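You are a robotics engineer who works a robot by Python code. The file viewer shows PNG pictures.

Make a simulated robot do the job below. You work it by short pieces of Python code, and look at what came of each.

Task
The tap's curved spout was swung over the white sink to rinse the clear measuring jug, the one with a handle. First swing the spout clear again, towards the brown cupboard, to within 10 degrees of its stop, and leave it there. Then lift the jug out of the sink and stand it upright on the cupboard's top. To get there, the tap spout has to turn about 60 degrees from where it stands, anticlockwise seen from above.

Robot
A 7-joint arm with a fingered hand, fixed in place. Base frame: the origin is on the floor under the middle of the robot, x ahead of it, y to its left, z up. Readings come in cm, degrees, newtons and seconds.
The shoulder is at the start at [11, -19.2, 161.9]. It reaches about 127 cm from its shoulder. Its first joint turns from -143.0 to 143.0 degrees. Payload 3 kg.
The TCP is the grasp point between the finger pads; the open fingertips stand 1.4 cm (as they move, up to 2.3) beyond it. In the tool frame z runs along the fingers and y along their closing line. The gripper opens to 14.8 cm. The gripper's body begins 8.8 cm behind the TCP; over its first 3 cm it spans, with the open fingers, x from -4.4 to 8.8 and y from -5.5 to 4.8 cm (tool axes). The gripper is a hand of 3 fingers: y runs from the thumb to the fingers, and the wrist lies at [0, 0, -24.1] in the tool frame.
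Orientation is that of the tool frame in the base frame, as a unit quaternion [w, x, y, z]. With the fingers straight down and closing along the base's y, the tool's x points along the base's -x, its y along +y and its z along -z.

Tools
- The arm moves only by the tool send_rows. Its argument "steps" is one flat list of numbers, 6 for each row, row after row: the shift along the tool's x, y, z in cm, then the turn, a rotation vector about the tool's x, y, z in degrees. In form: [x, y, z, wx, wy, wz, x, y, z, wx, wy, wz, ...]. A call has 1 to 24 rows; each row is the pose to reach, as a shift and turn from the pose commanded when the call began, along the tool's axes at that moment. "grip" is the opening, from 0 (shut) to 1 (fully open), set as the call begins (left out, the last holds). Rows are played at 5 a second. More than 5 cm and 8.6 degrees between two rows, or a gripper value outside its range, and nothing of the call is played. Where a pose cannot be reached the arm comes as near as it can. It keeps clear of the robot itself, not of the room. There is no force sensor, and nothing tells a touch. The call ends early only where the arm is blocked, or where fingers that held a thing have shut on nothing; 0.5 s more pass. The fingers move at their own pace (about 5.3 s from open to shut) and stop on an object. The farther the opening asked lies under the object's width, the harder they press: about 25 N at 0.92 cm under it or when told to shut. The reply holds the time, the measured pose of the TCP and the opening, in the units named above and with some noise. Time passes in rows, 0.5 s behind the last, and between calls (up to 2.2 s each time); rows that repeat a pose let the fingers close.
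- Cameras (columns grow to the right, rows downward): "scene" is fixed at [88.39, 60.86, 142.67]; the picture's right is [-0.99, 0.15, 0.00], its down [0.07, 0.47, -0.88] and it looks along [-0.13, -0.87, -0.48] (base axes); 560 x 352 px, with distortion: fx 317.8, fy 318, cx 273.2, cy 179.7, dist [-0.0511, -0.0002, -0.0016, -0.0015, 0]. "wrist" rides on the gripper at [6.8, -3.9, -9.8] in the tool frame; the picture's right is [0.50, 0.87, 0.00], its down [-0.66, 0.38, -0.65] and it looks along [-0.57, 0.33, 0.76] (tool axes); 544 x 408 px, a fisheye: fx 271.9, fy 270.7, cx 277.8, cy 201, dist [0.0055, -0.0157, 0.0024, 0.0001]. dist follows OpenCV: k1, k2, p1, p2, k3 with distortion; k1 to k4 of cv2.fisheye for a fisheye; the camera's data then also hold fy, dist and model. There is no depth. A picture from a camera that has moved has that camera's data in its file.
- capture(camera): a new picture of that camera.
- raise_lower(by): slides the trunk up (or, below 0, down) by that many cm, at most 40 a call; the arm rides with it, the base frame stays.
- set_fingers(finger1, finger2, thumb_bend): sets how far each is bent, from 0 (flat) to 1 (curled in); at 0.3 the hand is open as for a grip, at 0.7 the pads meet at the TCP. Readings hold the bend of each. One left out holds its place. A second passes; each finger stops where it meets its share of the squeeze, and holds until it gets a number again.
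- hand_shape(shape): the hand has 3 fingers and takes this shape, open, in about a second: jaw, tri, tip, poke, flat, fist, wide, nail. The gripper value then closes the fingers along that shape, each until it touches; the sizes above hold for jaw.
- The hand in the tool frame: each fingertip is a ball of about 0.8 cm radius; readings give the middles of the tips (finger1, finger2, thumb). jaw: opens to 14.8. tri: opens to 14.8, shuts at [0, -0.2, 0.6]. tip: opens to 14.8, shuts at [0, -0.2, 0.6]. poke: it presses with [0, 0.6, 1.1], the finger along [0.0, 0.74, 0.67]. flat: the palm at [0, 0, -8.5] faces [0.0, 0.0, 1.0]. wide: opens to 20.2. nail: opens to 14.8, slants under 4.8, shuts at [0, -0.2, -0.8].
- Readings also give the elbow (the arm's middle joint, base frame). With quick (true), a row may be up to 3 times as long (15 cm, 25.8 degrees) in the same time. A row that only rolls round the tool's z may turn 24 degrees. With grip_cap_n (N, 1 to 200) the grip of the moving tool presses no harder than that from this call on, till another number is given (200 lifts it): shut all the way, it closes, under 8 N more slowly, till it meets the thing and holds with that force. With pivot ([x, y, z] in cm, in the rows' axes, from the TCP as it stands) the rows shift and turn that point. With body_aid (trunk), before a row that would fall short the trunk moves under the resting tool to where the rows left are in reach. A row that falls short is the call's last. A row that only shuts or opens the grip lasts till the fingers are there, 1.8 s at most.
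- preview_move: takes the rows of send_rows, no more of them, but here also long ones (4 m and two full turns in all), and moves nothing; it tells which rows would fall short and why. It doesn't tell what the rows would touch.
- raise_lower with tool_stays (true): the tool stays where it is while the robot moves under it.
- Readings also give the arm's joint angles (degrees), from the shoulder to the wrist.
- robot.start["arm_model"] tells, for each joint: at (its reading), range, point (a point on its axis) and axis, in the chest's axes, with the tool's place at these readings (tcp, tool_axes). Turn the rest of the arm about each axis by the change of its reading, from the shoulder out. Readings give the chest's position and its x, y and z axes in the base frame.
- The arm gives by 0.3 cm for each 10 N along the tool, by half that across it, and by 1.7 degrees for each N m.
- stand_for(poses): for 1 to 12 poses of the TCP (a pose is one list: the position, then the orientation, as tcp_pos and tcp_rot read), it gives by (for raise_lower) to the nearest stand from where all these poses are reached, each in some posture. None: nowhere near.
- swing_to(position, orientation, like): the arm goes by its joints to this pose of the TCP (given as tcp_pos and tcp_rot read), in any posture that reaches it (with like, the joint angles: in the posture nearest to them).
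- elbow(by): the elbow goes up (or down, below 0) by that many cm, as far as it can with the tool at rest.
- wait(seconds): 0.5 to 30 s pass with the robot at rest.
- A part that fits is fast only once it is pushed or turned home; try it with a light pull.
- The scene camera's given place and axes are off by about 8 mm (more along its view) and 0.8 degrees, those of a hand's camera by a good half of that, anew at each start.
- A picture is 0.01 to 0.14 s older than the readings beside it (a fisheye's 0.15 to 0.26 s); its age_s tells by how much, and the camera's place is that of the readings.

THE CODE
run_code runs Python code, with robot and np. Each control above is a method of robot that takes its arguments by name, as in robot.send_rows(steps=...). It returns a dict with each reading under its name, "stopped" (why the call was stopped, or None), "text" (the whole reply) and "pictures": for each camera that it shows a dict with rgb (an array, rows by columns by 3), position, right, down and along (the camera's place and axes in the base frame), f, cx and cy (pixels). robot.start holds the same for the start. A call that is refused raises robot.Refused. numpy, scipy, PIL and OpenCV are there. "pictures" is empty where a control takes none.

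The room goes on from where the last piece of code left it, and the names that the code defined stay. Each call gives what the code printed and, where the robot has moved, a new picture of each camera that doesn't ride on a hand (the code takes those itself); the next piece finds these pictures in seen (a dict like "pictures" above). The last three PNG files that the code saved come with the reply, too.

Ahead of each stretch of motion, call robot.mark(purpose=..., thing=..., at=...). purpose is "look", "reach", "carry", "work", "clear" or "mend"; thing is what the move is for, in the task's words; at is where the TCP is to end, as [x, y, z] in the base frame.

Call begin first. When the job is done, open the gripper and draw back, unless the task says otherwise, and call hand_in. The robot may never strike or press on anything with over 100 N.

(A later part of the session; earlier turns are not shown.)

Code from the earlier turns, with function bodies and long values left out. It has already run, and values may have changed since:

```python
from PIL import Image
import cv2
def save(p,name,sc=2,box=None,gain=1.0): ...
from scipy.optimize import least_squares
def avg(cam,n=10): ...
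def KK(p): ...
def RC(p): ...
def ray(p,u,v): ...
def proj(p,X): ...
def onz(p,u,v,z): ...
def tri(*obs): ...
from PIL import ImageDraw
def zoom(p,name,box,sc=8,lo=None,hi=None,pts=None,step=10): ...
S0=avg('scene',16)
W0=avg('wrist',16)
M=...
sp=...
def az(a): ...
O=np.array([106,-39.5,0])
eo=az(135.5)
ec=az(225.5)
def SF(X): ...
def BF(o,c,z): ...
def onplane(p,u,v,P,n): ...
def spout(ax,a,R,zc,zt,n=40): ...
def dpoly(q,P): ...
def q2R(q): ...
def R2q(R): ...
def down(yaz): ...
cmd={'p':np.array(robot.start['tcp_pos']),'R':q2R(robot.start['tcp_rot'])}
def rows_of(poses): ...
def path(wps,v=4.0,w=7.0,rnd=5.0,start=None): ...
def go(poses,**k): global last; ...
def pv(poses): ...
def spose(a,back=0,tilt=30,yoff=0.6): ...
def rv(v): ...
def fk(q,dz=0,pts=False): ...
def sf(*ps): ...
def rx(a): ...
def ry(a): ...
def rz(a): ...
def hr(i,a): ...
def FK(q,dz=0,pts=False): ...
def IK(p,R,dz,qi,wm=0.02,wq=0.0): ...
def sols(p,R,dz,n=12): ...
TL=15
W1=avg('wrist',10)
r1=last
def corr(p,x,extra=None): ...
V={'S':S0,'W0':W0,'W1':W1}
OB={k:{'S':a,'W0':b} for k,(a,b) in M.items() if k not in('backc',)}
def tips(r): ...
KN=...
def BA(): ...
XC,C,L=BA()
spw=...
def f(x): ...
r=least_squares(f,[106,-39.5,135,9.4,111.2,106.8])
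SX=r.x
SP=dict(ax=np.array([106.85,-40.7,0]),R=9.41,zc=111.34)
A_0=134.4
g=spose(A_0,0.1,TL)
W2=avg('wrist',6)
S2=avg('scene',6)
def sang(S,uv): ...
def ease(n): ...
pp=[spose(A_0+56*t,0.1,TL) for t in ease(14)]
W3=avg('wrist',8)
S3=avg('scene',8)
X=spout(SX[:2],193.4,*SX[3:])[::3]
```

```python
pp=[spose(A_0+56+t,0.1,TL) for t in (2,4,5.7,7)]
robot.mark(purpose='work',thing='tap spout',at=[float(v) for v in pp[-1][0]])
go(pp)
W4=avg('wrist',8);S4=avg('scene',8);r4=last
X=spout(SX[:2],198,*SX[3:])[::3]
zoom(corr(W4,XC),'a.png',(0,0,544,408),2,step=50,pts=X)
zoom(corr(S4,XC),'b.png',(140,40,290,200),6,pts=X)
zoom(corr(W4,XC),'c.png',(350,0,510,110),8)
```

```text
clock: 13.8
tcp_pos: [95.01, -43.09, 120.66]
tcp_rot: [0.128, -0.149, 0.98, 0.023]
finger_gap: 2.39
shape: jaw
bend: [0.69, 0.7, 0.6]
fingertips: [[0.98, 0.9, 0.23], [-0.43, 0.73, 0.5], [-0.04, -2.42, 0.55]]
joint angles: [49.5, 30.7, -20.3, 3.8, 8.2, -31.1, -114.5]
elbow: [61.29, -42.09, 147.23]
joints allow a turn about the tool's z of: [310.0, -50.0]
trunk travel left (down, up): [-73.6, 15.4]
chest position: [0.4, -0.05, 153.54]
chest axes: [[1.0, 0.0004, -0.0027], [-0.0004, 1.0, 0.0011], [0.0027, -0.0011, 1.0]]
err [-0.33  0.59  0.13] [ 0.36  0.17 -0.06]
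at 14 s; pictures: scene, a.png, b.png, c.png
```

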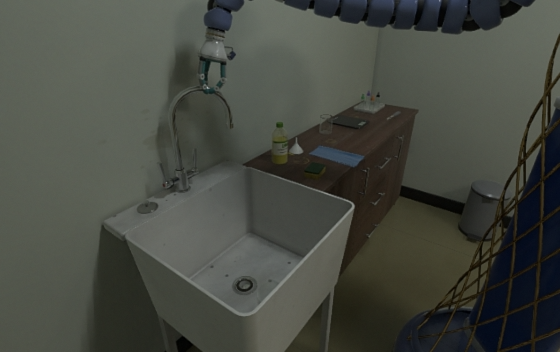

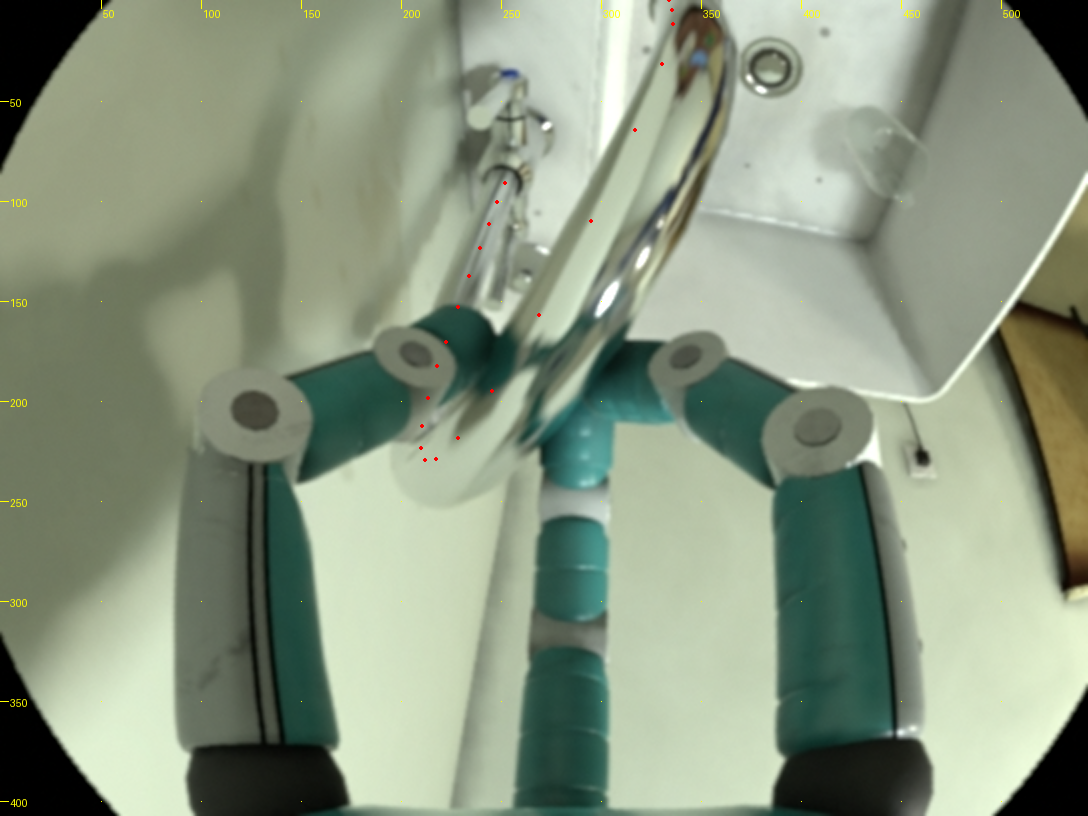

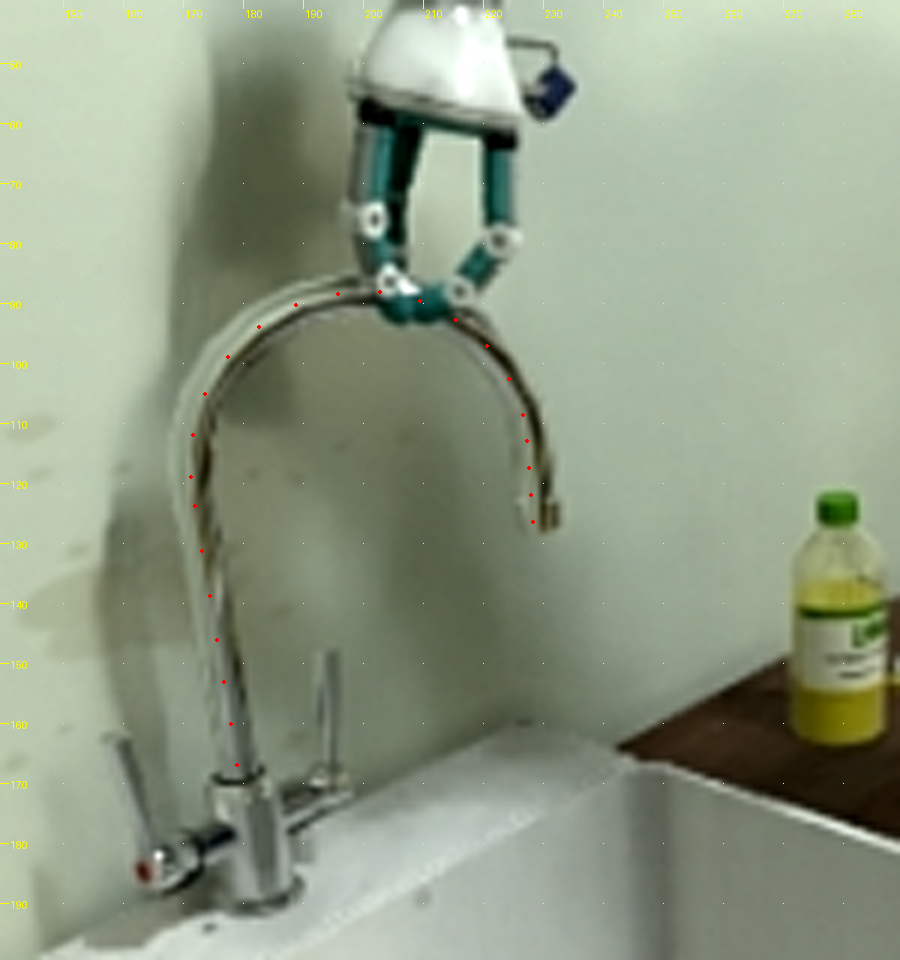

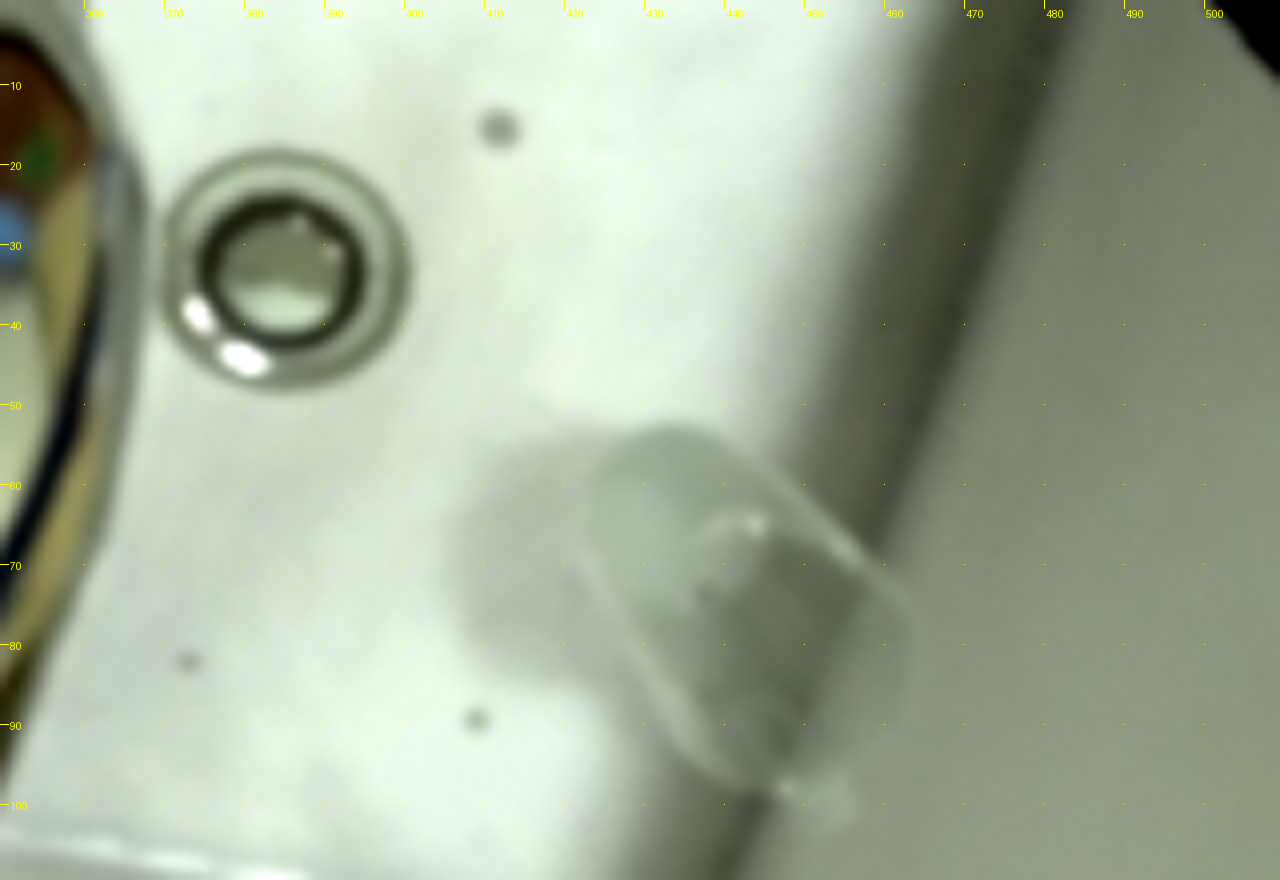

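```python
V['W4']=W4
OB['drain']['W4']=(384.8,33.5);OB['spot3']={'S':(269.6,280.3),'W4':(412,15.6)};OB['spot4']={'W0':(189.2,53.1),'W4':(409.1,89.5)};OB['spot5']={'W0':(158.6,66),'W4':(373,82.3)};OB['corner']['W4']=(467,198)
XC,C,L=BA()
ZF=np.mean([L[k][2] for k in L if k.startswith('spot')]);print(ZF)
def circ(c,r,z,n=48): t=np.linspace(0,2*np.pi,n+1);return np.c_[c[0]+r*np.cos(t),c[1]+r*np.sin(t),np.full(n+1,z)]
def jug(x,zf=None): zf=ZF if zf is None else zf;return np.r_[circ(x,x[2],zf),circ(x,x[3],zf+x[4])]
def hull(P): h=cv2.convexHull(P.astype(np.float32),returnPoints=False)[:,0];return P[np.r_[h,h[0]]]
JO={'W4':[(423,62),(427,55),(434,52.3),(441,54.5),(450,62),(460,71.5),(463.5,79),(462,88),(457,95),(441,98),(434,93),(428,82)],
'W0':[(164,20),(166,29),(172,35.5),(179,37.3),(187,35),(181,6.5),(172,8.5)],'S':[(256,292),(256.5,298),(258,287),(262,283.5)]}
def f(x): return np.concatenate([[dpoly(np.array(q),hull(proj(C[v],jug(x)))) for q in JO[v]] for v in JO])
r=least_squares(f,[79.5,-6.5,3.5,4.4,11]);JX=r.x;print(JX,r.fun,SF(np.r_[JX[:2],0]))
print('handle',tri((C['W4'],454,101.5),(C['W0'],197,29)),'lip',tri((C['W4'],440,64),(C['S'],268,279)))
for k,uv in {'f1':(262,303),'f2':(340,220),'l2':(225,305),'r1':(262,170.5),'r2':(340,197.5)}.items(): print(k,SF(onz(C['S'],*uv,86.2)))
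zoom(C['W4'],'a.png',(400,40,490,120),10,pts=jug(JX))
zoom(C['W0'],'b.png',(150,0,220,50),14,pts=jug(JX),hi=120)
zoom(corr(W3,XC),'c.png',(410,25,500,105),10)
```

```text
[ 0.22 -0.13 -0.39 -0.02 -0.46  0.43 -0.02 -0.29  0.07  0.18  0.03 -0.26]
drain [ 87.82 -21.63  55.47] [25.49 -0.01 55.47] [0.1, 0.3, 0.3]
spot1 [ 94.08 -27.27  55.47] [17.07 -0.37 55.47] [0.1, 0.1]
spot2 [ 99.74 -32.86  55.46] [ 9.12 -0.35 55.46] [0.1, 0.1]
plug [117.1  -29.78  86.55] [ -1.1  -14.72  86.55] [0.3, 0.3, 0.4]
red [112.03 -35.58  91.28] [-1.55 -7.02 91.28] [0.1, 0.1]
lever [112.15 -35.4   99.4 ] [-1.51 -7.24 99.4 ] [0.8, 0.8, 0.1]
tapbase [106.95 -40.73  86.79] [-1.54  0.21 86.79] [0.8, 0.1, 0.3]
tapneck [106.93 -40.7   94.35] [-1.5   0.21 94.35] [0.1, 0.2, 0.1]
corner [88.52 15.64 86.2 ] [ 51.12 -27.08  86.2 ] [0.2, 1.6, 3.4]
lever2 [101.67 -46.06  99.45] [-1.51  7.72 99.45] [0.0, 0.0]
backR [ 90.68 -63.53  86.04] [-5.92 27.88 86.04] [0.3, 0.1]
chip [126.81 -26.89  86.35] [ -6.01 -23.58  86.35] [0.3, 0.2, 0.2]
rimBL [120.68 -16.15  85.86] [  5.89 -26.94  85.86] [0.2, 0.2]
spot3 [ 78.54 -22.34  55.44] [31.61  7.   55.44] [0.3, 0.2]
spot4 [90.62 -2.21 55.4 ] [ 37.11 -15.82  55.4 ] [0.4, 0.4]
spot5 [ 98.88 -10.34  55.49] [ 25.51 -15.81  55.49] [0.6, 0.5]
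[[-0.1, 0.0], [0.9, 0.1], [0.2, -0.1], [-0.1, -0.1], [0.2, -0.4], [-0.5, 0.2], [-4.3, -0.8], [-1.4, -3.1], [5.2, -0.0]]
55.449499092112035
[79.93 -6.13  3.82  4.61 11.59] [0.74 0.12 0.16 0.05 0.56 0.55 0.02 0.43 0.14 0.45 0.57 1.02 0.07 0.81 0.59 0.44 0.52 0.72 0.05 0.16 0.1  0.39 0.44] [41.98 -5.53  0.  ]
handle (array([80.18, -0.52, 67.5 ]), [0.3, 0.3]) lip (array([ 79.9 , -12.23,  66.73]), [0.24, 0.24])
f1 [ 52.46 -22.58  86.2 ]
f2 [52.58 15.6  86.2 ]
l2 [ 46.25 -27.76  86.2 ]
r1 [12.7  28.14 86.2 ]
r2 [46.84 27.42 86.2 ]
at 14 s; pictures: a.png, b.png, c.png
```

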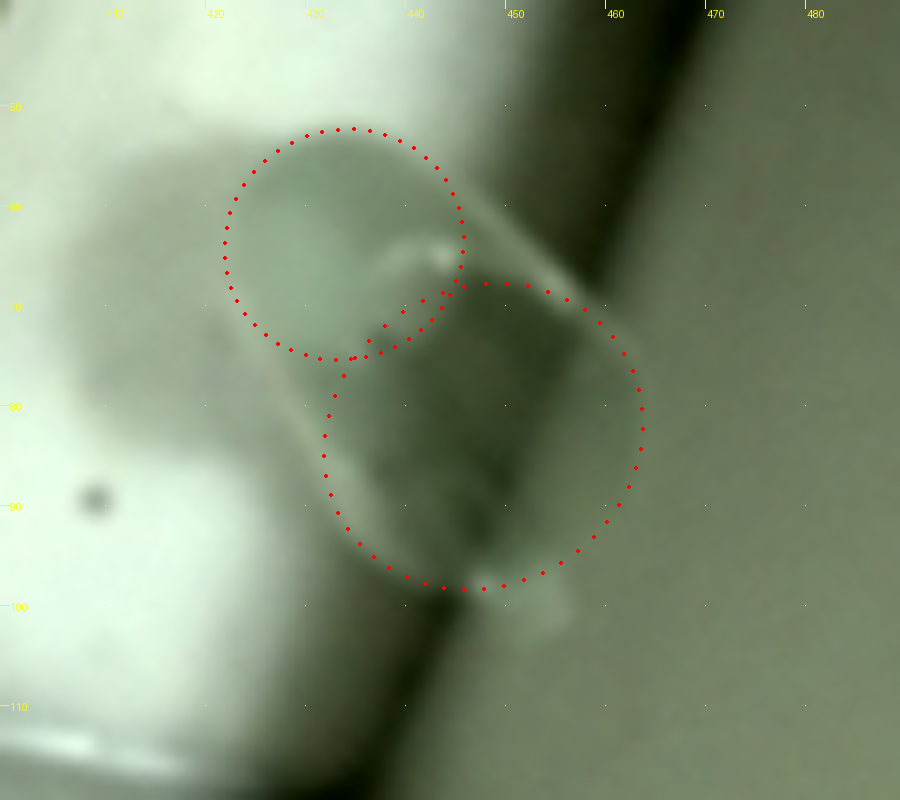

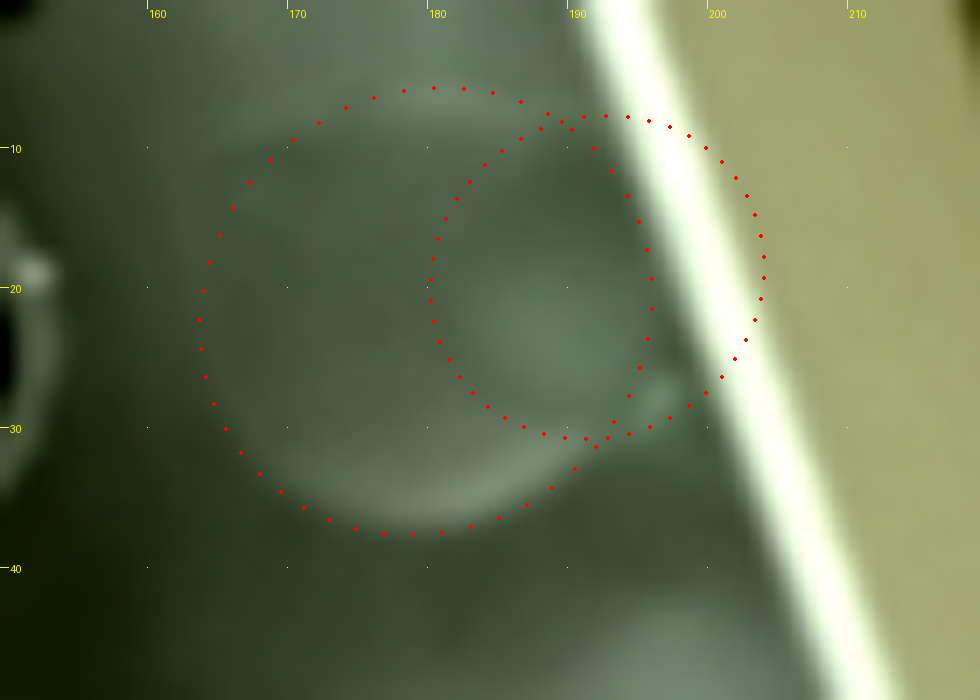

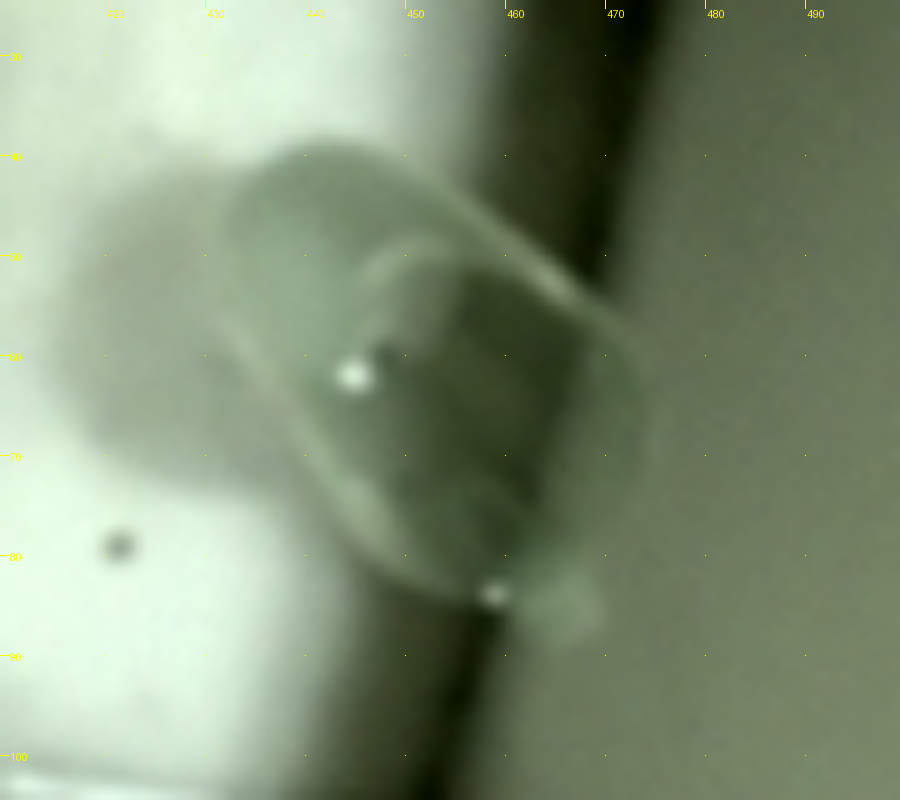

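```python
def topview(p,z,name,o0=-10,o1=42,c0=28,c1=130,sc=12,gain=1.8,marks=()):
    cs=np.arange(c0,c1,1/sc);os_=np.arange(o0,o1,1/sc);CC,OO=np.meshgrid(cs,os_)
    X=O+OO.reshape(-1,1)*eo+CC.reshape(-1,1)*ec+[0,0,z];uv=proj(p,X).reshape(*CC.shape,2).astype(np.float32)
    im=Image.fromarray(np.clip(cv2.remap(p['rgb'].astype(np.float32),uv[...,0],uv[...,1],cv2.INTER_CUBIC)*gain,0,255).astype(np.uint8));d=ImageDraw.Draw(im)
    for c in range((c0//10+1)*10,c1,10):
        for o in range((o0//10+1)*10,o1,10): x=(c-c0)*sc;y=(o-o0)*sc;d.ellipse([x-1,y-1,x+1,y+1],fill='yellow');d.text((x+2,y),f'o{o},c{c}',fill='yellow')
    for o,c,r in marks: x=(c-c0)*sc;y=(o-o0)*sc;d.ellipse([x-r*sc,y-r*sc,x+r*sc,y+r*sc],outline='red')
    im.save(name)
topview(corr(S4,XC),80.2,'a.png')
print('floor edge',[SF(onz(C['W4'],*uv,ZF)) for uv in [(476,10),(466,40),(458,63),(438,105)]])
JC=np.r_[JX[:2],0]
for dz in (-25,-30,-35):
    print('dz',dz);q=np.array(r4['joint angles'])
    for z in (100,90,80,72,64):
        q,e=IK(JC+[0,0,z],down(118),dz,q,wm=0.1,wq=0.002);P=FK(q,dz,True);print(z,q,round(e,2),P[[3,5,8,10],2])
```

```text
floor edge [array([49.27, 15.14, 55.45]), array([49.2 ,  5.13, 55.45]), array([49.35, -2.78, 55.45]), array([ 48.48, -18.87,  55.45])]
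dz -25
100 [ 44.74  32.62 -36.     5.71   9.36 -39.   -86.9 ] 1.65 [119.44 120.66 126.31 132.54]
90 [ 41.51  25.42 -36.     7.34 -13.3  -39.   -93.57] 2.23 [114.29 112.18 116.34 122.41]
80 [  32.52   15.55  -35.45   13.45  -46.71  -39.   -111.72] 0.0 [108.46 102.22 105.23 111.91]
72 [  23.61   14.18  -28.44   14.75  -41.68  -37.28 -113.92] 0.0 [107.82  99.46  99.05 104.52]
64 [  21.96   13.94  -24.34   12.68  -34.89  -33.93 -110.89] 0.0 [107.71  98.4   94.66  97.67]
dz -30
100 [ 46.6   35.75 -36.     5.44  18.91 -39.   -84.86] 0.84 [116.77 119.4  125.83 132.28]
90 [ 43.14  29.22 -36.     6.3   -1.18 -39.   -89.62] 2.13 [111.96 111.6  116.48 122.57]
80 [  38.91   20.75  -36.      9.41  -28.82  -39.   -100.32] 1.78 [106.29 102.16 105.68 111.96]
72 [  29.55   14.88  -33.23   13.95  -46.    -38.31 -112.92] 0.0 [103.14  96.15  97.96 104.16]
64 [  23.06   13.95  -26.98   14.11  -39.37  -36.1  -112.98] 0.0 [102.72  93.96  92.31  96.93]
dz -35
100 [ 48.63  37.   -36.     6.11  23.81 -39.   -83.76] 1.77 [112.69 115.87 123.14 130.3 ]
90 [ 44.74  32.62 -36.     5.71   9.36 -39.   -86.9 ] 1.65 [109.45 110.66 116.31 122.54]
80 [ 41.51  25.42 -36.     7.35 -13.3  -39.   -93.57] 2.23 [104.29 102.18 106.34 112.41]
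72 [  35.2    17.03  -36.     12.05  -42.02  -39.   -107.97] 0.85 [ 99.2   93.62  96.92 103.56]
64 [  27.52   14.41  -31.23   14.02  -44.32  -37.45 -113.17] 0.0 [97.92 90.29 90.87 96.46]
at 14 s; pictures: a.png
```

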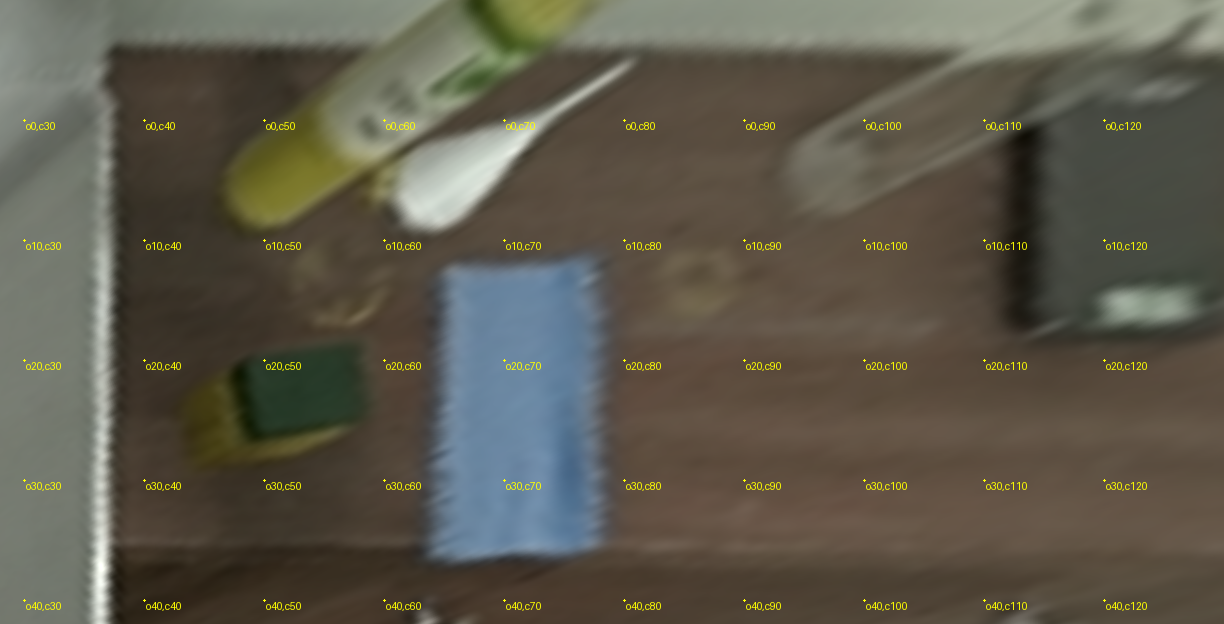

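```python
rel=[spose(A_0+61.5,0.1,TL),spose(A_0+60.5,0.1,TL),spose(A_0+60.5,0.4,TL)]
pp=rel+path([spose(A_0+60.5,7,TL),(np.array([89.5,-27,125.]),down(112)),(np.array([85,-12,104.]),down(118)),(JC+[0,0,93],down(118))],v=4.3,rnd=4,start=rel[-1])
print(len(pp));print(np.array([p for p,_ in pp]).T);pv(pp)
pv(pp+[(JC+[0,0,82],down(118))])
q=np.array(r4['joint angles'])
for p,R in pp+[(JC+[0,0,87],down(118)),(JC+[0,0,82],down(118))]:
    q,e=IK(p,R,0,q,wm=0.05,wq=0.01);print(q,round(e,2))
print(FK(q,-18,True).T)
```

```text
20
[[ 95.27  95.22  95.15  94.64  93.79  92.83  91.89  90.95  90.03  89.2   88.49  87.79  87.1   86.41  85.71  84.81  83.51  81.99  80.69  79.93]
 [-43.38 -43.17 -43.19 -43.33 -42.98 -40.73 -36.93 -33.03 -29.22 -26.08 -23.63 -21.32 -19.   -16.68 -14.37 -12.19 -10.28  -8.51  -7.01  -6.13]
 [120.53 120.53 120.82 122.77 125.48 126.71 126.31 125.79 125.12 123.3  120.28 117.04 113.8  110.56 107.32 104.06 100.77  97.46  94.65  93.  ]]
every row is in reach
fingertips at the last pose, as now bent (base frame): [[78.3, -5.8, 92.9], [79.6, -5.3, 92.6], [80.7, -8.3, 92.6]]
every row is in reach
fingertips at the last pose, as now bent (base frame): [[78.3, -5.9, 81.9], [79.6, -5.3, 81.6], [80.7, -8.3, 81.6]]
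[  47.12   30.75  -18.86    3.6     7.69  -30.83 -113.91] 0.0
[  47.64   30.71  -19.36    3.66    7.3   -30.82 -112.49] 0.0
[  47.91   30.77  -19.5     3.7     7.41  -30.92 -112.39] 0.0
[  49.55   31.24  -20.39    3.92    8.36  -31.53 -111.75] 0.0
[  51.46   31.98  -21.6     4.19    9.76  -32.5  -110.64] 0.0
[  52.     32.57  -22.99    4.23   10.17  -33.49 -108.97] 0.0
[  50.73   32.91  -24.19    4.      9.61  -34.35 -107.09] 0.0
[  48.45   33.23  -24.82    3.68    9.2   -35.18 -105.42] 0.0
[  45.63   33.44  -25.09    3.33    8.83  -35.9  -103.96] 0.0
[  44.71   33.14  -26.24    3.11    7.89  -35.92 -102.5 ] 0.0
[  45.88   32.33  -28.36    2.93    6.06  -35.17 -101.08] 0.0
[ 46.85  31.41 -30.25   2.65   3.78 -34.22 -99.87] 0.0
[ 47.15  30.47 -31.65   2.25   1.29 -33.21 -98.83] 0.0
[ 46.82  29.52 -32.6    1.78  -1.32 -32.17 -97.91] 0.0
[ 45.87  28.55 -33.08   1.27  -3.98 -31.11 -97.06] 0.0
[ 45.04  27.57 -33.5    0.74  -6.71 -30.03 -95.97] 0.0
[ 45.01  26.57 -34.22   0.11  -9.59 -28.89 -94.32] 0.0
[ 45.16  25.55 -34.9   -0.59 -12.61 -27.71 -92.33] 0.0
[ 44.81  24.69 -35.12  -1.19 -15.2  -26.69 -90.62] 0.0
[ 44.39  24.19 -35.08  -1.53 -16.71 -26.1  -89.61] 0.0
[ 38.5   22.59 -30.62  -1.65 -20.26 -24.43 -91.12] 0.01
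[ 31.53  21.38 -25.74  -1.24 -21.35 -23.2  -93.27] 0.01
[[ 11.06  13.53  18.13  24.23  31.53  38.58  45.56  52.48  59.32  66.09  71.85  77.08  79.92  79.92  79.93]
 [-19.23 -20.75 -23.57 -27.31 -27.74 -24.76 -21.75 -18.7  -15.62 -12.5   -9.85  -7.44  -6.13  -6.13  -6.13]
 [135.38 127.98 122.14 118.67 115.55 113.39 111.08 108.61 105.99 103.22 100.87  95.39  88.08  82.08  64.  ]]
at 14 s; pictures: scene
```

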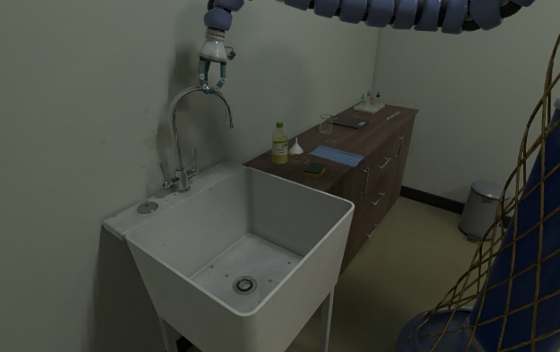

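```python
rel=[spose(A_0+a,b,TL) for a,b in ((62,.1),(61.2,.1),(60.7,.1),(60.5,.2),(60.5,.6),(60.5,2.2),(60.5,4.6),(60.5,6.5))]
robot.mark(purpose='clear',thing='tap spout',at=[float(v) for v in rel[-1][0]])
go(rel,grip=0.82)
if not last['stopped']:
    robot.mark(purpose='reach',thing='measuring jug',at=[float(v) for v in JC+[0,0,64]])
    go(path([(np.array([89.5,-27,125.]),down(112)),(np.array([85,-12,104.]),down(118)),(JC+[0,0,93],down(118))],v=4.5,rnd=6))
W5=avg('wrist',10);S5=avg('scene',10);r5=last
zoom(corr(W5,XC),'a.png',(0,0,544,408),2,step=50,pts=jug(JX)[::2])
zoom(corr(W5,XC),'b.png',(190,0,370,150),6)
zoom(corr(S5,XC),'c.png',(140,60,290,200),6,pts=spout(SX[:2],195,*SX[3:])[::3])
```

```text
clock: 16.1
tcp_pos: [93.34, -43.67, 126.82]
tcp_rot: [0.128, -0.128, 0.983, 0.015]
finger_gap: 12.21
shape: jaw
bend: [0.37, 0.37, 0.37]
fingertips: [[5.99, 3.48, 0.63], [-5.98, 3.42, 0.58], [0.01, -6.86, 0.61]]
joint angles: [53.7, 31.7, -22.8, 5.3, 9.3, -33.6, -109.6]
elbow: [59.53, -42.8, 150.71]
joints allow a turn about the tool's z of: [280.0, -60.0]
trunk travel left (down, up): [-73.6, 15.4]
chest position: [0.29, -0.29, 153.26]
chest axes: [[1.0, 0.0, -0.0022], [0.0, 1.0, 0.0023], [0.0022, -0.0023, 1.0]]
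err [-0.28 -0.07  0.11] [-0.23  0.13 -0.09]
clock: 19.8
tcp_pos: [79.57, -6.18, 93.16]
tcp_rot: [-0.002, -0.241, 0.971, -0.001]
finger_gap: 12.21
shape: jaw
bend: [0.37, 0.37, 0.37]
fingertips: [[5.99, 3.48, 0.63], [-5.98, 3.42, 0.58], [0.01, -6.86, 0.61]]
joint angles: [33.1, 32.5, -32.1, -9.4, 8.0, -18.8, -91.3]
elbow: [61.6, -14.65, 139.27]
joints allow a turn about the tool's z of: [270.0, -80.0]
trunk travel left (down, up): [-73.6, 15.4]
chest position: [0.38, -0.14, 153.22]
chest axes: [[1.0, 0.0001, -0.0022], [-0.0001, 1.0, 0.0013], [0.0022, -0.0013, 1.0]]
err [-0.36 -0.05  0.16] [-0.17  0.19 -0.12]
at 20 s; pictures: scene, a.png, b.png, c.png
```

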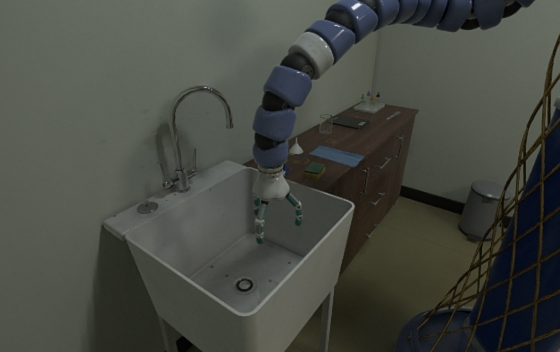

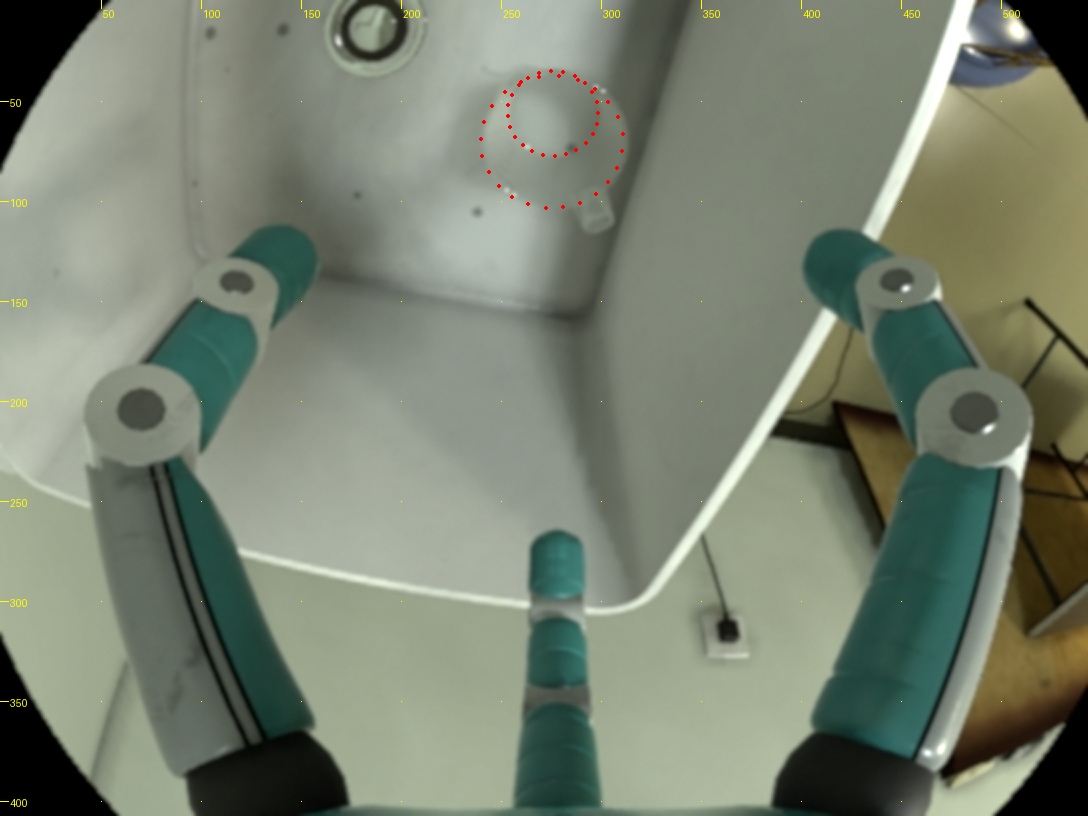

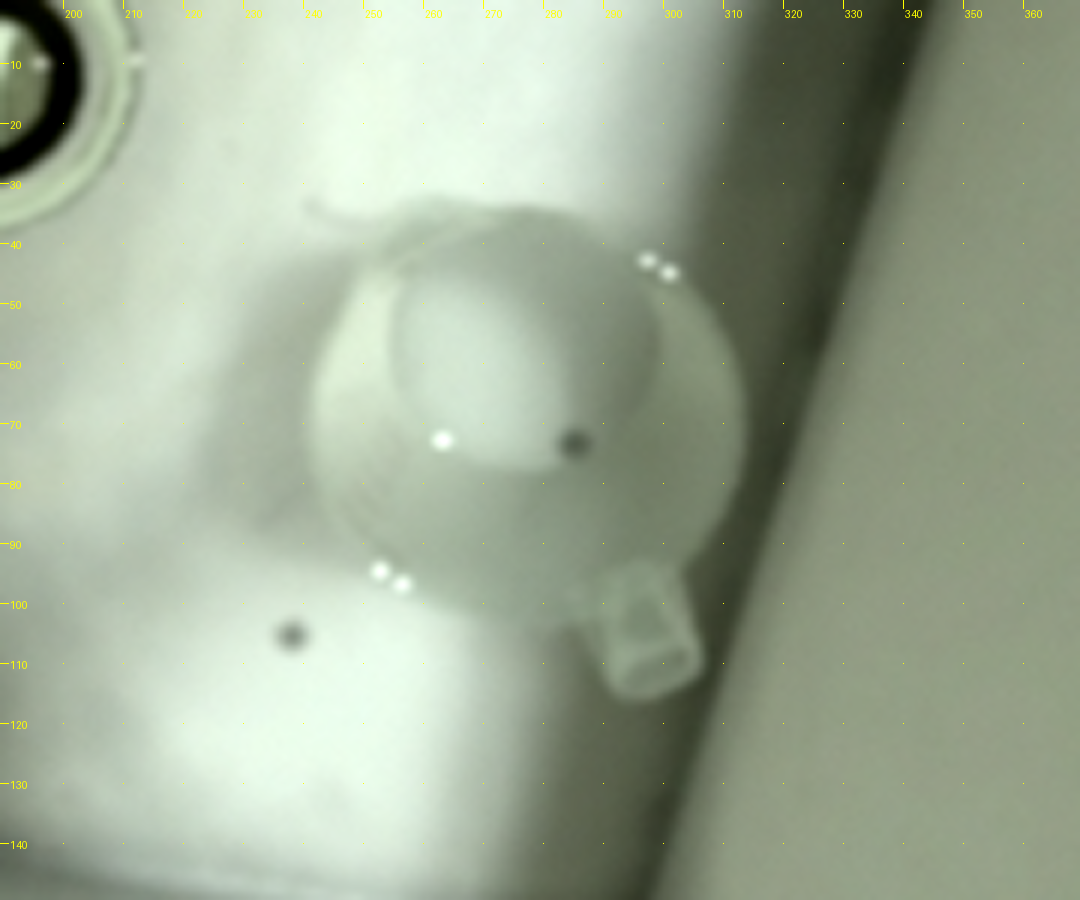

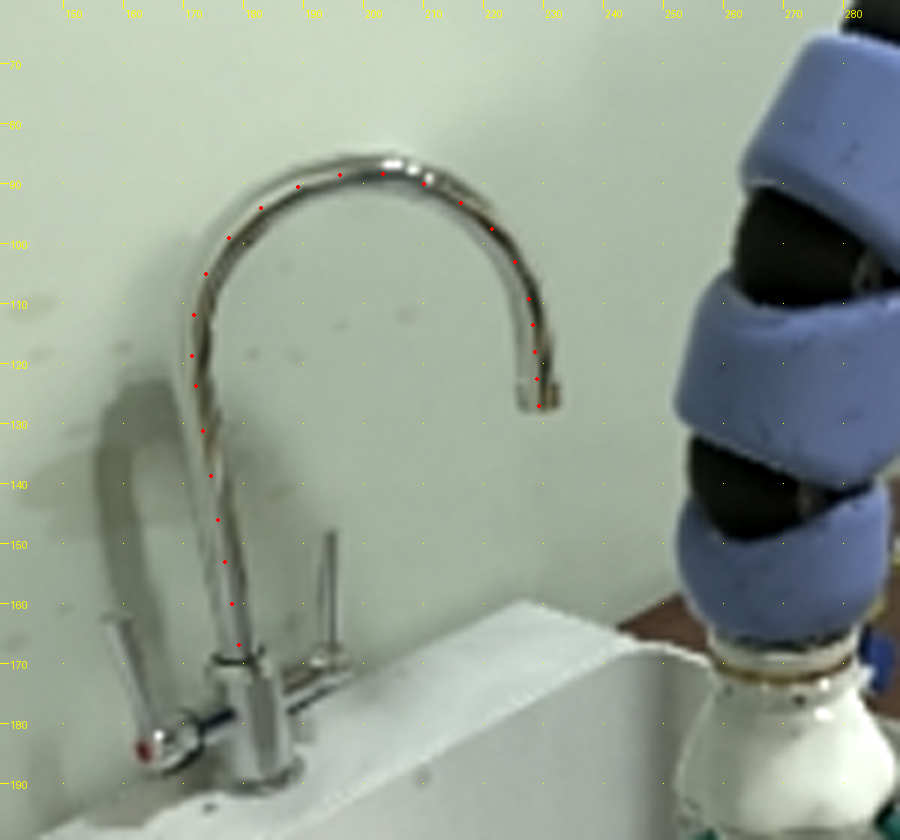

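```python
V['W5']=W5
OB['spot4']['W5']=(238.1,105.5);OB['spot5']['W5']=(178.2,97);OB['spot1']['W5']=(141,14.6);OB['spot2']['W5']=(104.8,16);OB['drain']['W5']=(186.3,13.3)
OB['corner'].pop('W4')
XC,C,L=BA()
JO['W5']=[(241,70),(243,57),(246,87),(256,98),(268,102.5),(280,103.5),(306,91),(312,81),(314,70),(312,58),(306,48)]
bot=[(254.5,55),(258,44.5),(276,33.5),(286,35.5),(300,56),(297,66),(276,78),(258,68)]
def f(x): return np.concatenate([[dpoly(np.array(q),hull(proj(C[v],jug(x)))) for q in JO[v]] for v in JO]+[[dpoly(np.array(q),proj(C['W5'],circ(x,x[2],ZF))) for q in bot]])
r=least_squares(f,JX);JX=r.x;print(JX,r.fun)
for uv in ((300.5,113.5),(292,115),(307,110)):
    h=onz(C['W5'],*uv,65.5)-np.r_[JX[:2],0];print(h,np.degrees(np.arctan2(h[1],h[0])))
print('front rim inner',[SF(onz(C['W5'],*uv,86.2)) for uv in ((476,2),(432,112),(370,220),(325,290))])
q=np.array(r5['joint angles']);q,e=IK(JC+[0,0,82],down(118),0,q,wq=0.01);print(q,e);print(np.array([SF(p) for p in FK(q,-18,True)]).T)
pv([(JC+[0,0,z],down(118)) for z in (89,85,81)])
```

```text
[ 0.12 -0.11 -0.51 -0.03 -0.38  0.43  0.01 -0.32 -0.09  0.14  0.14 -0.31]
drain [ 87.72 -21.54  55.41] [25.63 -0.   55.41] [0.1, 0.1, 0.1, 0.1]
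spot1 [ 94.05 -27.09  55.58] [17.22 -0.48 55.58] [0.1, 0.2, 0.1]
spot2 [ 99.65 -32.59  55.6 ] [ 9.37 -0.48 55.6 ] [0.2, 0.1, 0.1]
plug [117.05 -29.62  86.59] [ -0.96 -14.79  86.59] [0.3, 0.3, 0.4]
red [111.98 -35.42  91.32] [-1.4  -7.1  91.32] [0.1, 0.1]
lever [112.12 -35.27  99.43] [-1.4  -7.3  99.43] [0.7, 0.8, 0.1]
tapbase [106.92 -40.62  86.81] [-1.44  0.15 86.81] [0.8, 0.2, 0.3]
tapneck [106.9  -40.59  94.37] [-1.4   0.15 94.37] [0.1, 0.2, 0.1]
corner [88.63 15.87 86.41] [ 51.2  -27.31  86.41] [0.5, 0.5]
lever2 [101.64 -45.98  99.46] [-1.44  7.68 99.46] [0.1, 0.0]
backR [ 90.67 -63.49  86.01] [-5.88 27.86 86.01] [0.1, 0.1]
chip [126.74 -26.71  86.41] [ -5.83 -23.66  86.41] [0.3, 0.2, 0.2]
rimBL [120.61 -15.98  85.93] [  6.07 -27.01  85.93] [0.2, 0.1]
spot3 [ 78.4  -22.31  55.36] [31.73  7.08 55.36] [0.0, 0.0]
spot4 [90.49 -2.11 55.4 ] [ 37.27 -15.8   55.4 ] [0.2, 0.0, 0.1]
spot5 [ 98.74 -10.16  55.42] [ 25.74 -15.84  55.42] [0.4, 0.3, 0.2]
[[-0.1, 0.1], [1.2, 0.1], [0.3, -0.1], [-0.0, -0.1], [0.3, -0.5], [-0.5, 0.2], [-6.3, 0.0], [-2.4, -3.5], [5.1, 0.7]]
[79.63 -6.08  3.89  4.8  11.3 ] [0.73 0.2  0.07 0.42 0.06 0.31 0.48 0.55 0.19 0.4  0.24 0.76 0.08 0.53 0.13 0.09 0.54 2.18 1.01 0.59 0.44 0.87 0.84 0.43 0.22 0.35 0.31 0.27 0.24
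 0.14 0.32 0.25 0.5  0.52 0.34 0.17 1.13 0.67 0.3  0.62 0.38 0.07]
[ 0.68  7.51 65.5 ] 84.8565023619196
[ 1.86  7.08 65.5 ] 75.2917400670449
[-0.41  7.5  65.5 ] 93.14215341878688
front rim inner [array([52.41,  8.46, 86.2 ]), array([52.37, -0.57, 86.2 ]), array([ 52.05, -11.42,  86.2 ]), array([ 52.11, -23.42,  86.2 ])]
[ 21.29  26.82 -21.13  -7.62  -8.06 -17.55 -92.53] 0.02169764669616065
[[ 81.92  78.63  72.74  65.54  59.95  56.72  53.68  50.89  48.39  46.22  44.38  42.81  41.99  41.99  41.99]
 [ 52.09  50.67  48.15  45.06  39.54  32.34  25.28  18.47  12.04   6.09   1.04  -3.25  -5.51  -5.51  -5.52]
 [135.38 128.29 123.57 122.25 121.02 120.05 118.04 115.04 111.09 106.27 102.17  95.67  88.09  82.09  64.01]]
every row is in reach
fingertips at the last pose, as now bent (base frame): [[72.6, -5.9, 80.5], [83.3, -0.4, 80.5], [82.8, -12.3, 80.5]]
at 20 s; pictures: scene
```

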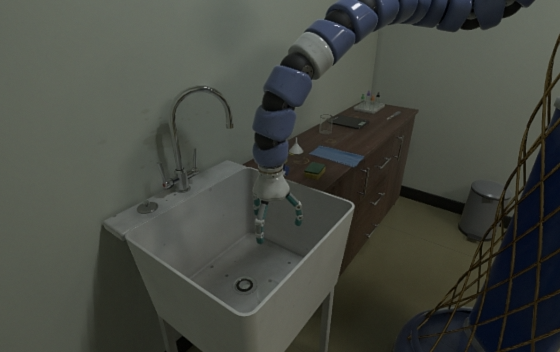

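```python
def trunk(by):
    global last
    last=robot.raise_lower(by=by);print(last['text'],last['stopped']);cmd['p']=cmd['p']+[0,0,by];print('err',np.array(last['tcp_pos'])-cmd['p'])
robot.mark(purpose='reach',thing='measuring jug',at=[79.6,-6.1,64.0])
trunk(-19)
W6=avg('wrist',10);r6=last
zoom(corr(W6,XC),'a.png',(0,0,544,408),2,step=50,pts=jug(JX)[::2])
zoom(corr(W6,XC),'b.png',(180,20,380,210),6)
```

```text
clock: 22.7
tcp_pos: [79.54, -6.08, 74.16]
tcp_rot: [-0.002, -0.241, 0.971, -0.001]
finger_gap: 12.21
shape: jaw
bend: [0.37, 0.37, 0.37]
fingertips: [[5.99, 3.48, 0.63], [-5.98, 3.42, 0.58], [0.01, -6.86, 0.61]]
joint angles: [32.9, 32.5, -32.0, -9.4, 7.8, -18.7, -91.3]
elbow: [62.1, -14.4, 120.43]
trunk travel left (down, up): [-54.6, 34.4]
chest position: [0.3, -0.19, 134.44]
chest axes: [[1.0, 0.0, -0.0022], [0.0, 1.0, 0.0012], [0.0022, -0.0012, 1.0]] None
err [-0.39  0.05  0.16]
at 23 s; pictures: scene, a.png, b.png
```

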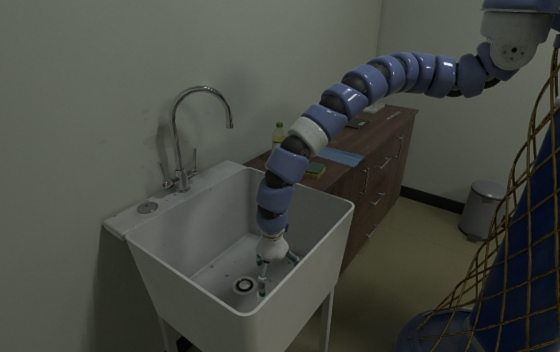

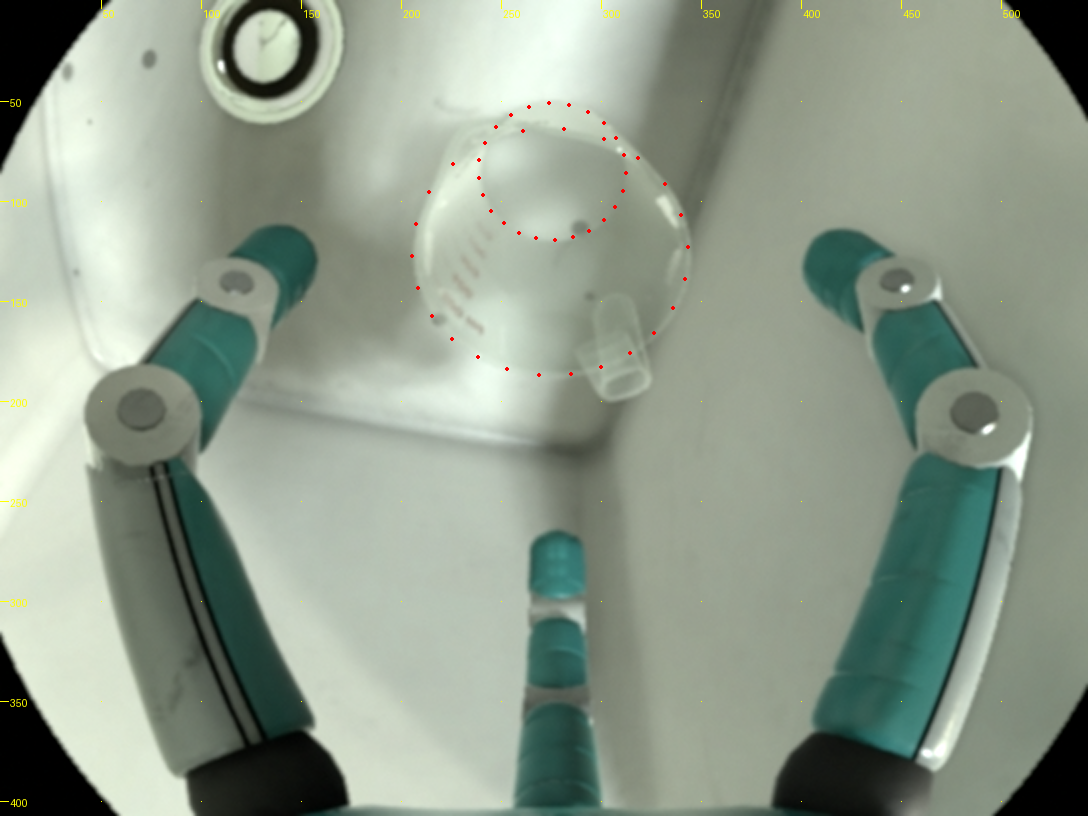

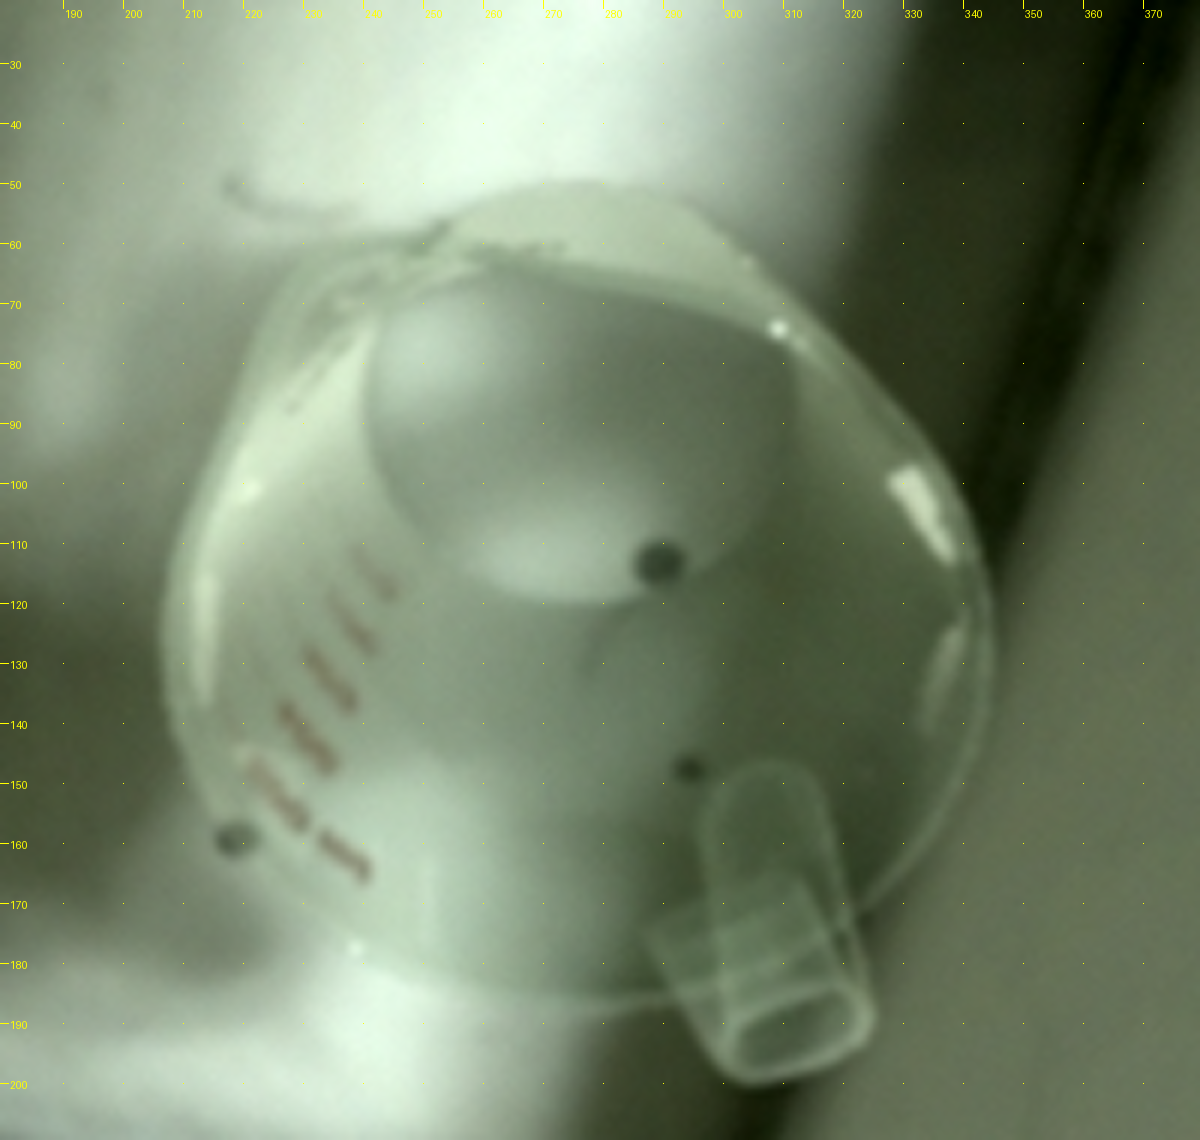

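```python
G=(np.array([79.98,-6.08,63.8]),down(113))
robot.mark(purpose='reach',thing='measuring jug',at=[79.6,-6.1,64.0])
go(path([G],v=2.8))
if not last['stopped']:
    go([G],grip=0.4,grip_cap_n=12)
W7=avg('wrist',8);r7=last
zoom(corr(W7,XC),'a.png',(0,0,544,408),2.5,step=50,pts=jug(JX)[::2])
```

```text
clock: 25.1
tcp_pos: [79.57, -6.12, 63.81]
tcp_rot: [-0.002, -0.198, 0.98, 0.002]
finger_gap: 12.21
shape: jaw
bend: [0.37, 0.37, 0.37]
fingertips: [[5.99, 3.48, 0.63], [-5.98, 3.42, 0.58], [0.01, -6.86, 0.61]]
joint angles: [22.1, 27.6, -22.1, -8.5, -6.3, -17.1, -87.1]
elbow: [63.11, -14.17, 111.31]
joints allow a turn about the tool's z of: [290.0, -80.0]
trunk travel left (down, up): [-54.6, 34.4]
chest position: [0.31, -0.19, 134.45]
chest axes: [[1.0, 0.0, -0.0022], [0.0, 1.0, 0.0012], [0.0022, -0.0012, 1.0]]
err [-0.41 -0.04  0.01] [ 0.18  0.27 -0.16]
clock: 26.7
tcp_pos: [79.56, -6.12, 63.77]
tcp_rot: [-0.001, -0.198, 0.98, 0.001]
finger_gap: 8.7
shape: jaw
bend: [0.48, 0.47, 0.45]
fingertips: [[4.2, 2.46, 0.59], [-4.42, 2.44, 0.6], [0.01, -5.41, 0.53]]
joint angles: [22.0, 27.6, -22.1, -8.5, -6.3, -17.1, -87.1]
elbow: [62.97, -14.13, 111.39]
joints allow a turn about the tool's z of: [290.0, -80.0]
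trunk travel left (down, up): [-54.6, 34.4]
chest position: [0.31, -0.19, 134.45]
chest axes: [[1.0, 0.0, -0.0023], [0.0, 1.0, 0.0012], [0.0023, -0.0012, 1.0]]
err [-0.42 -0.04 -0.03] [ 0.09  0.14 -0.16]
at 27 s; pictures: scene, a.png
```

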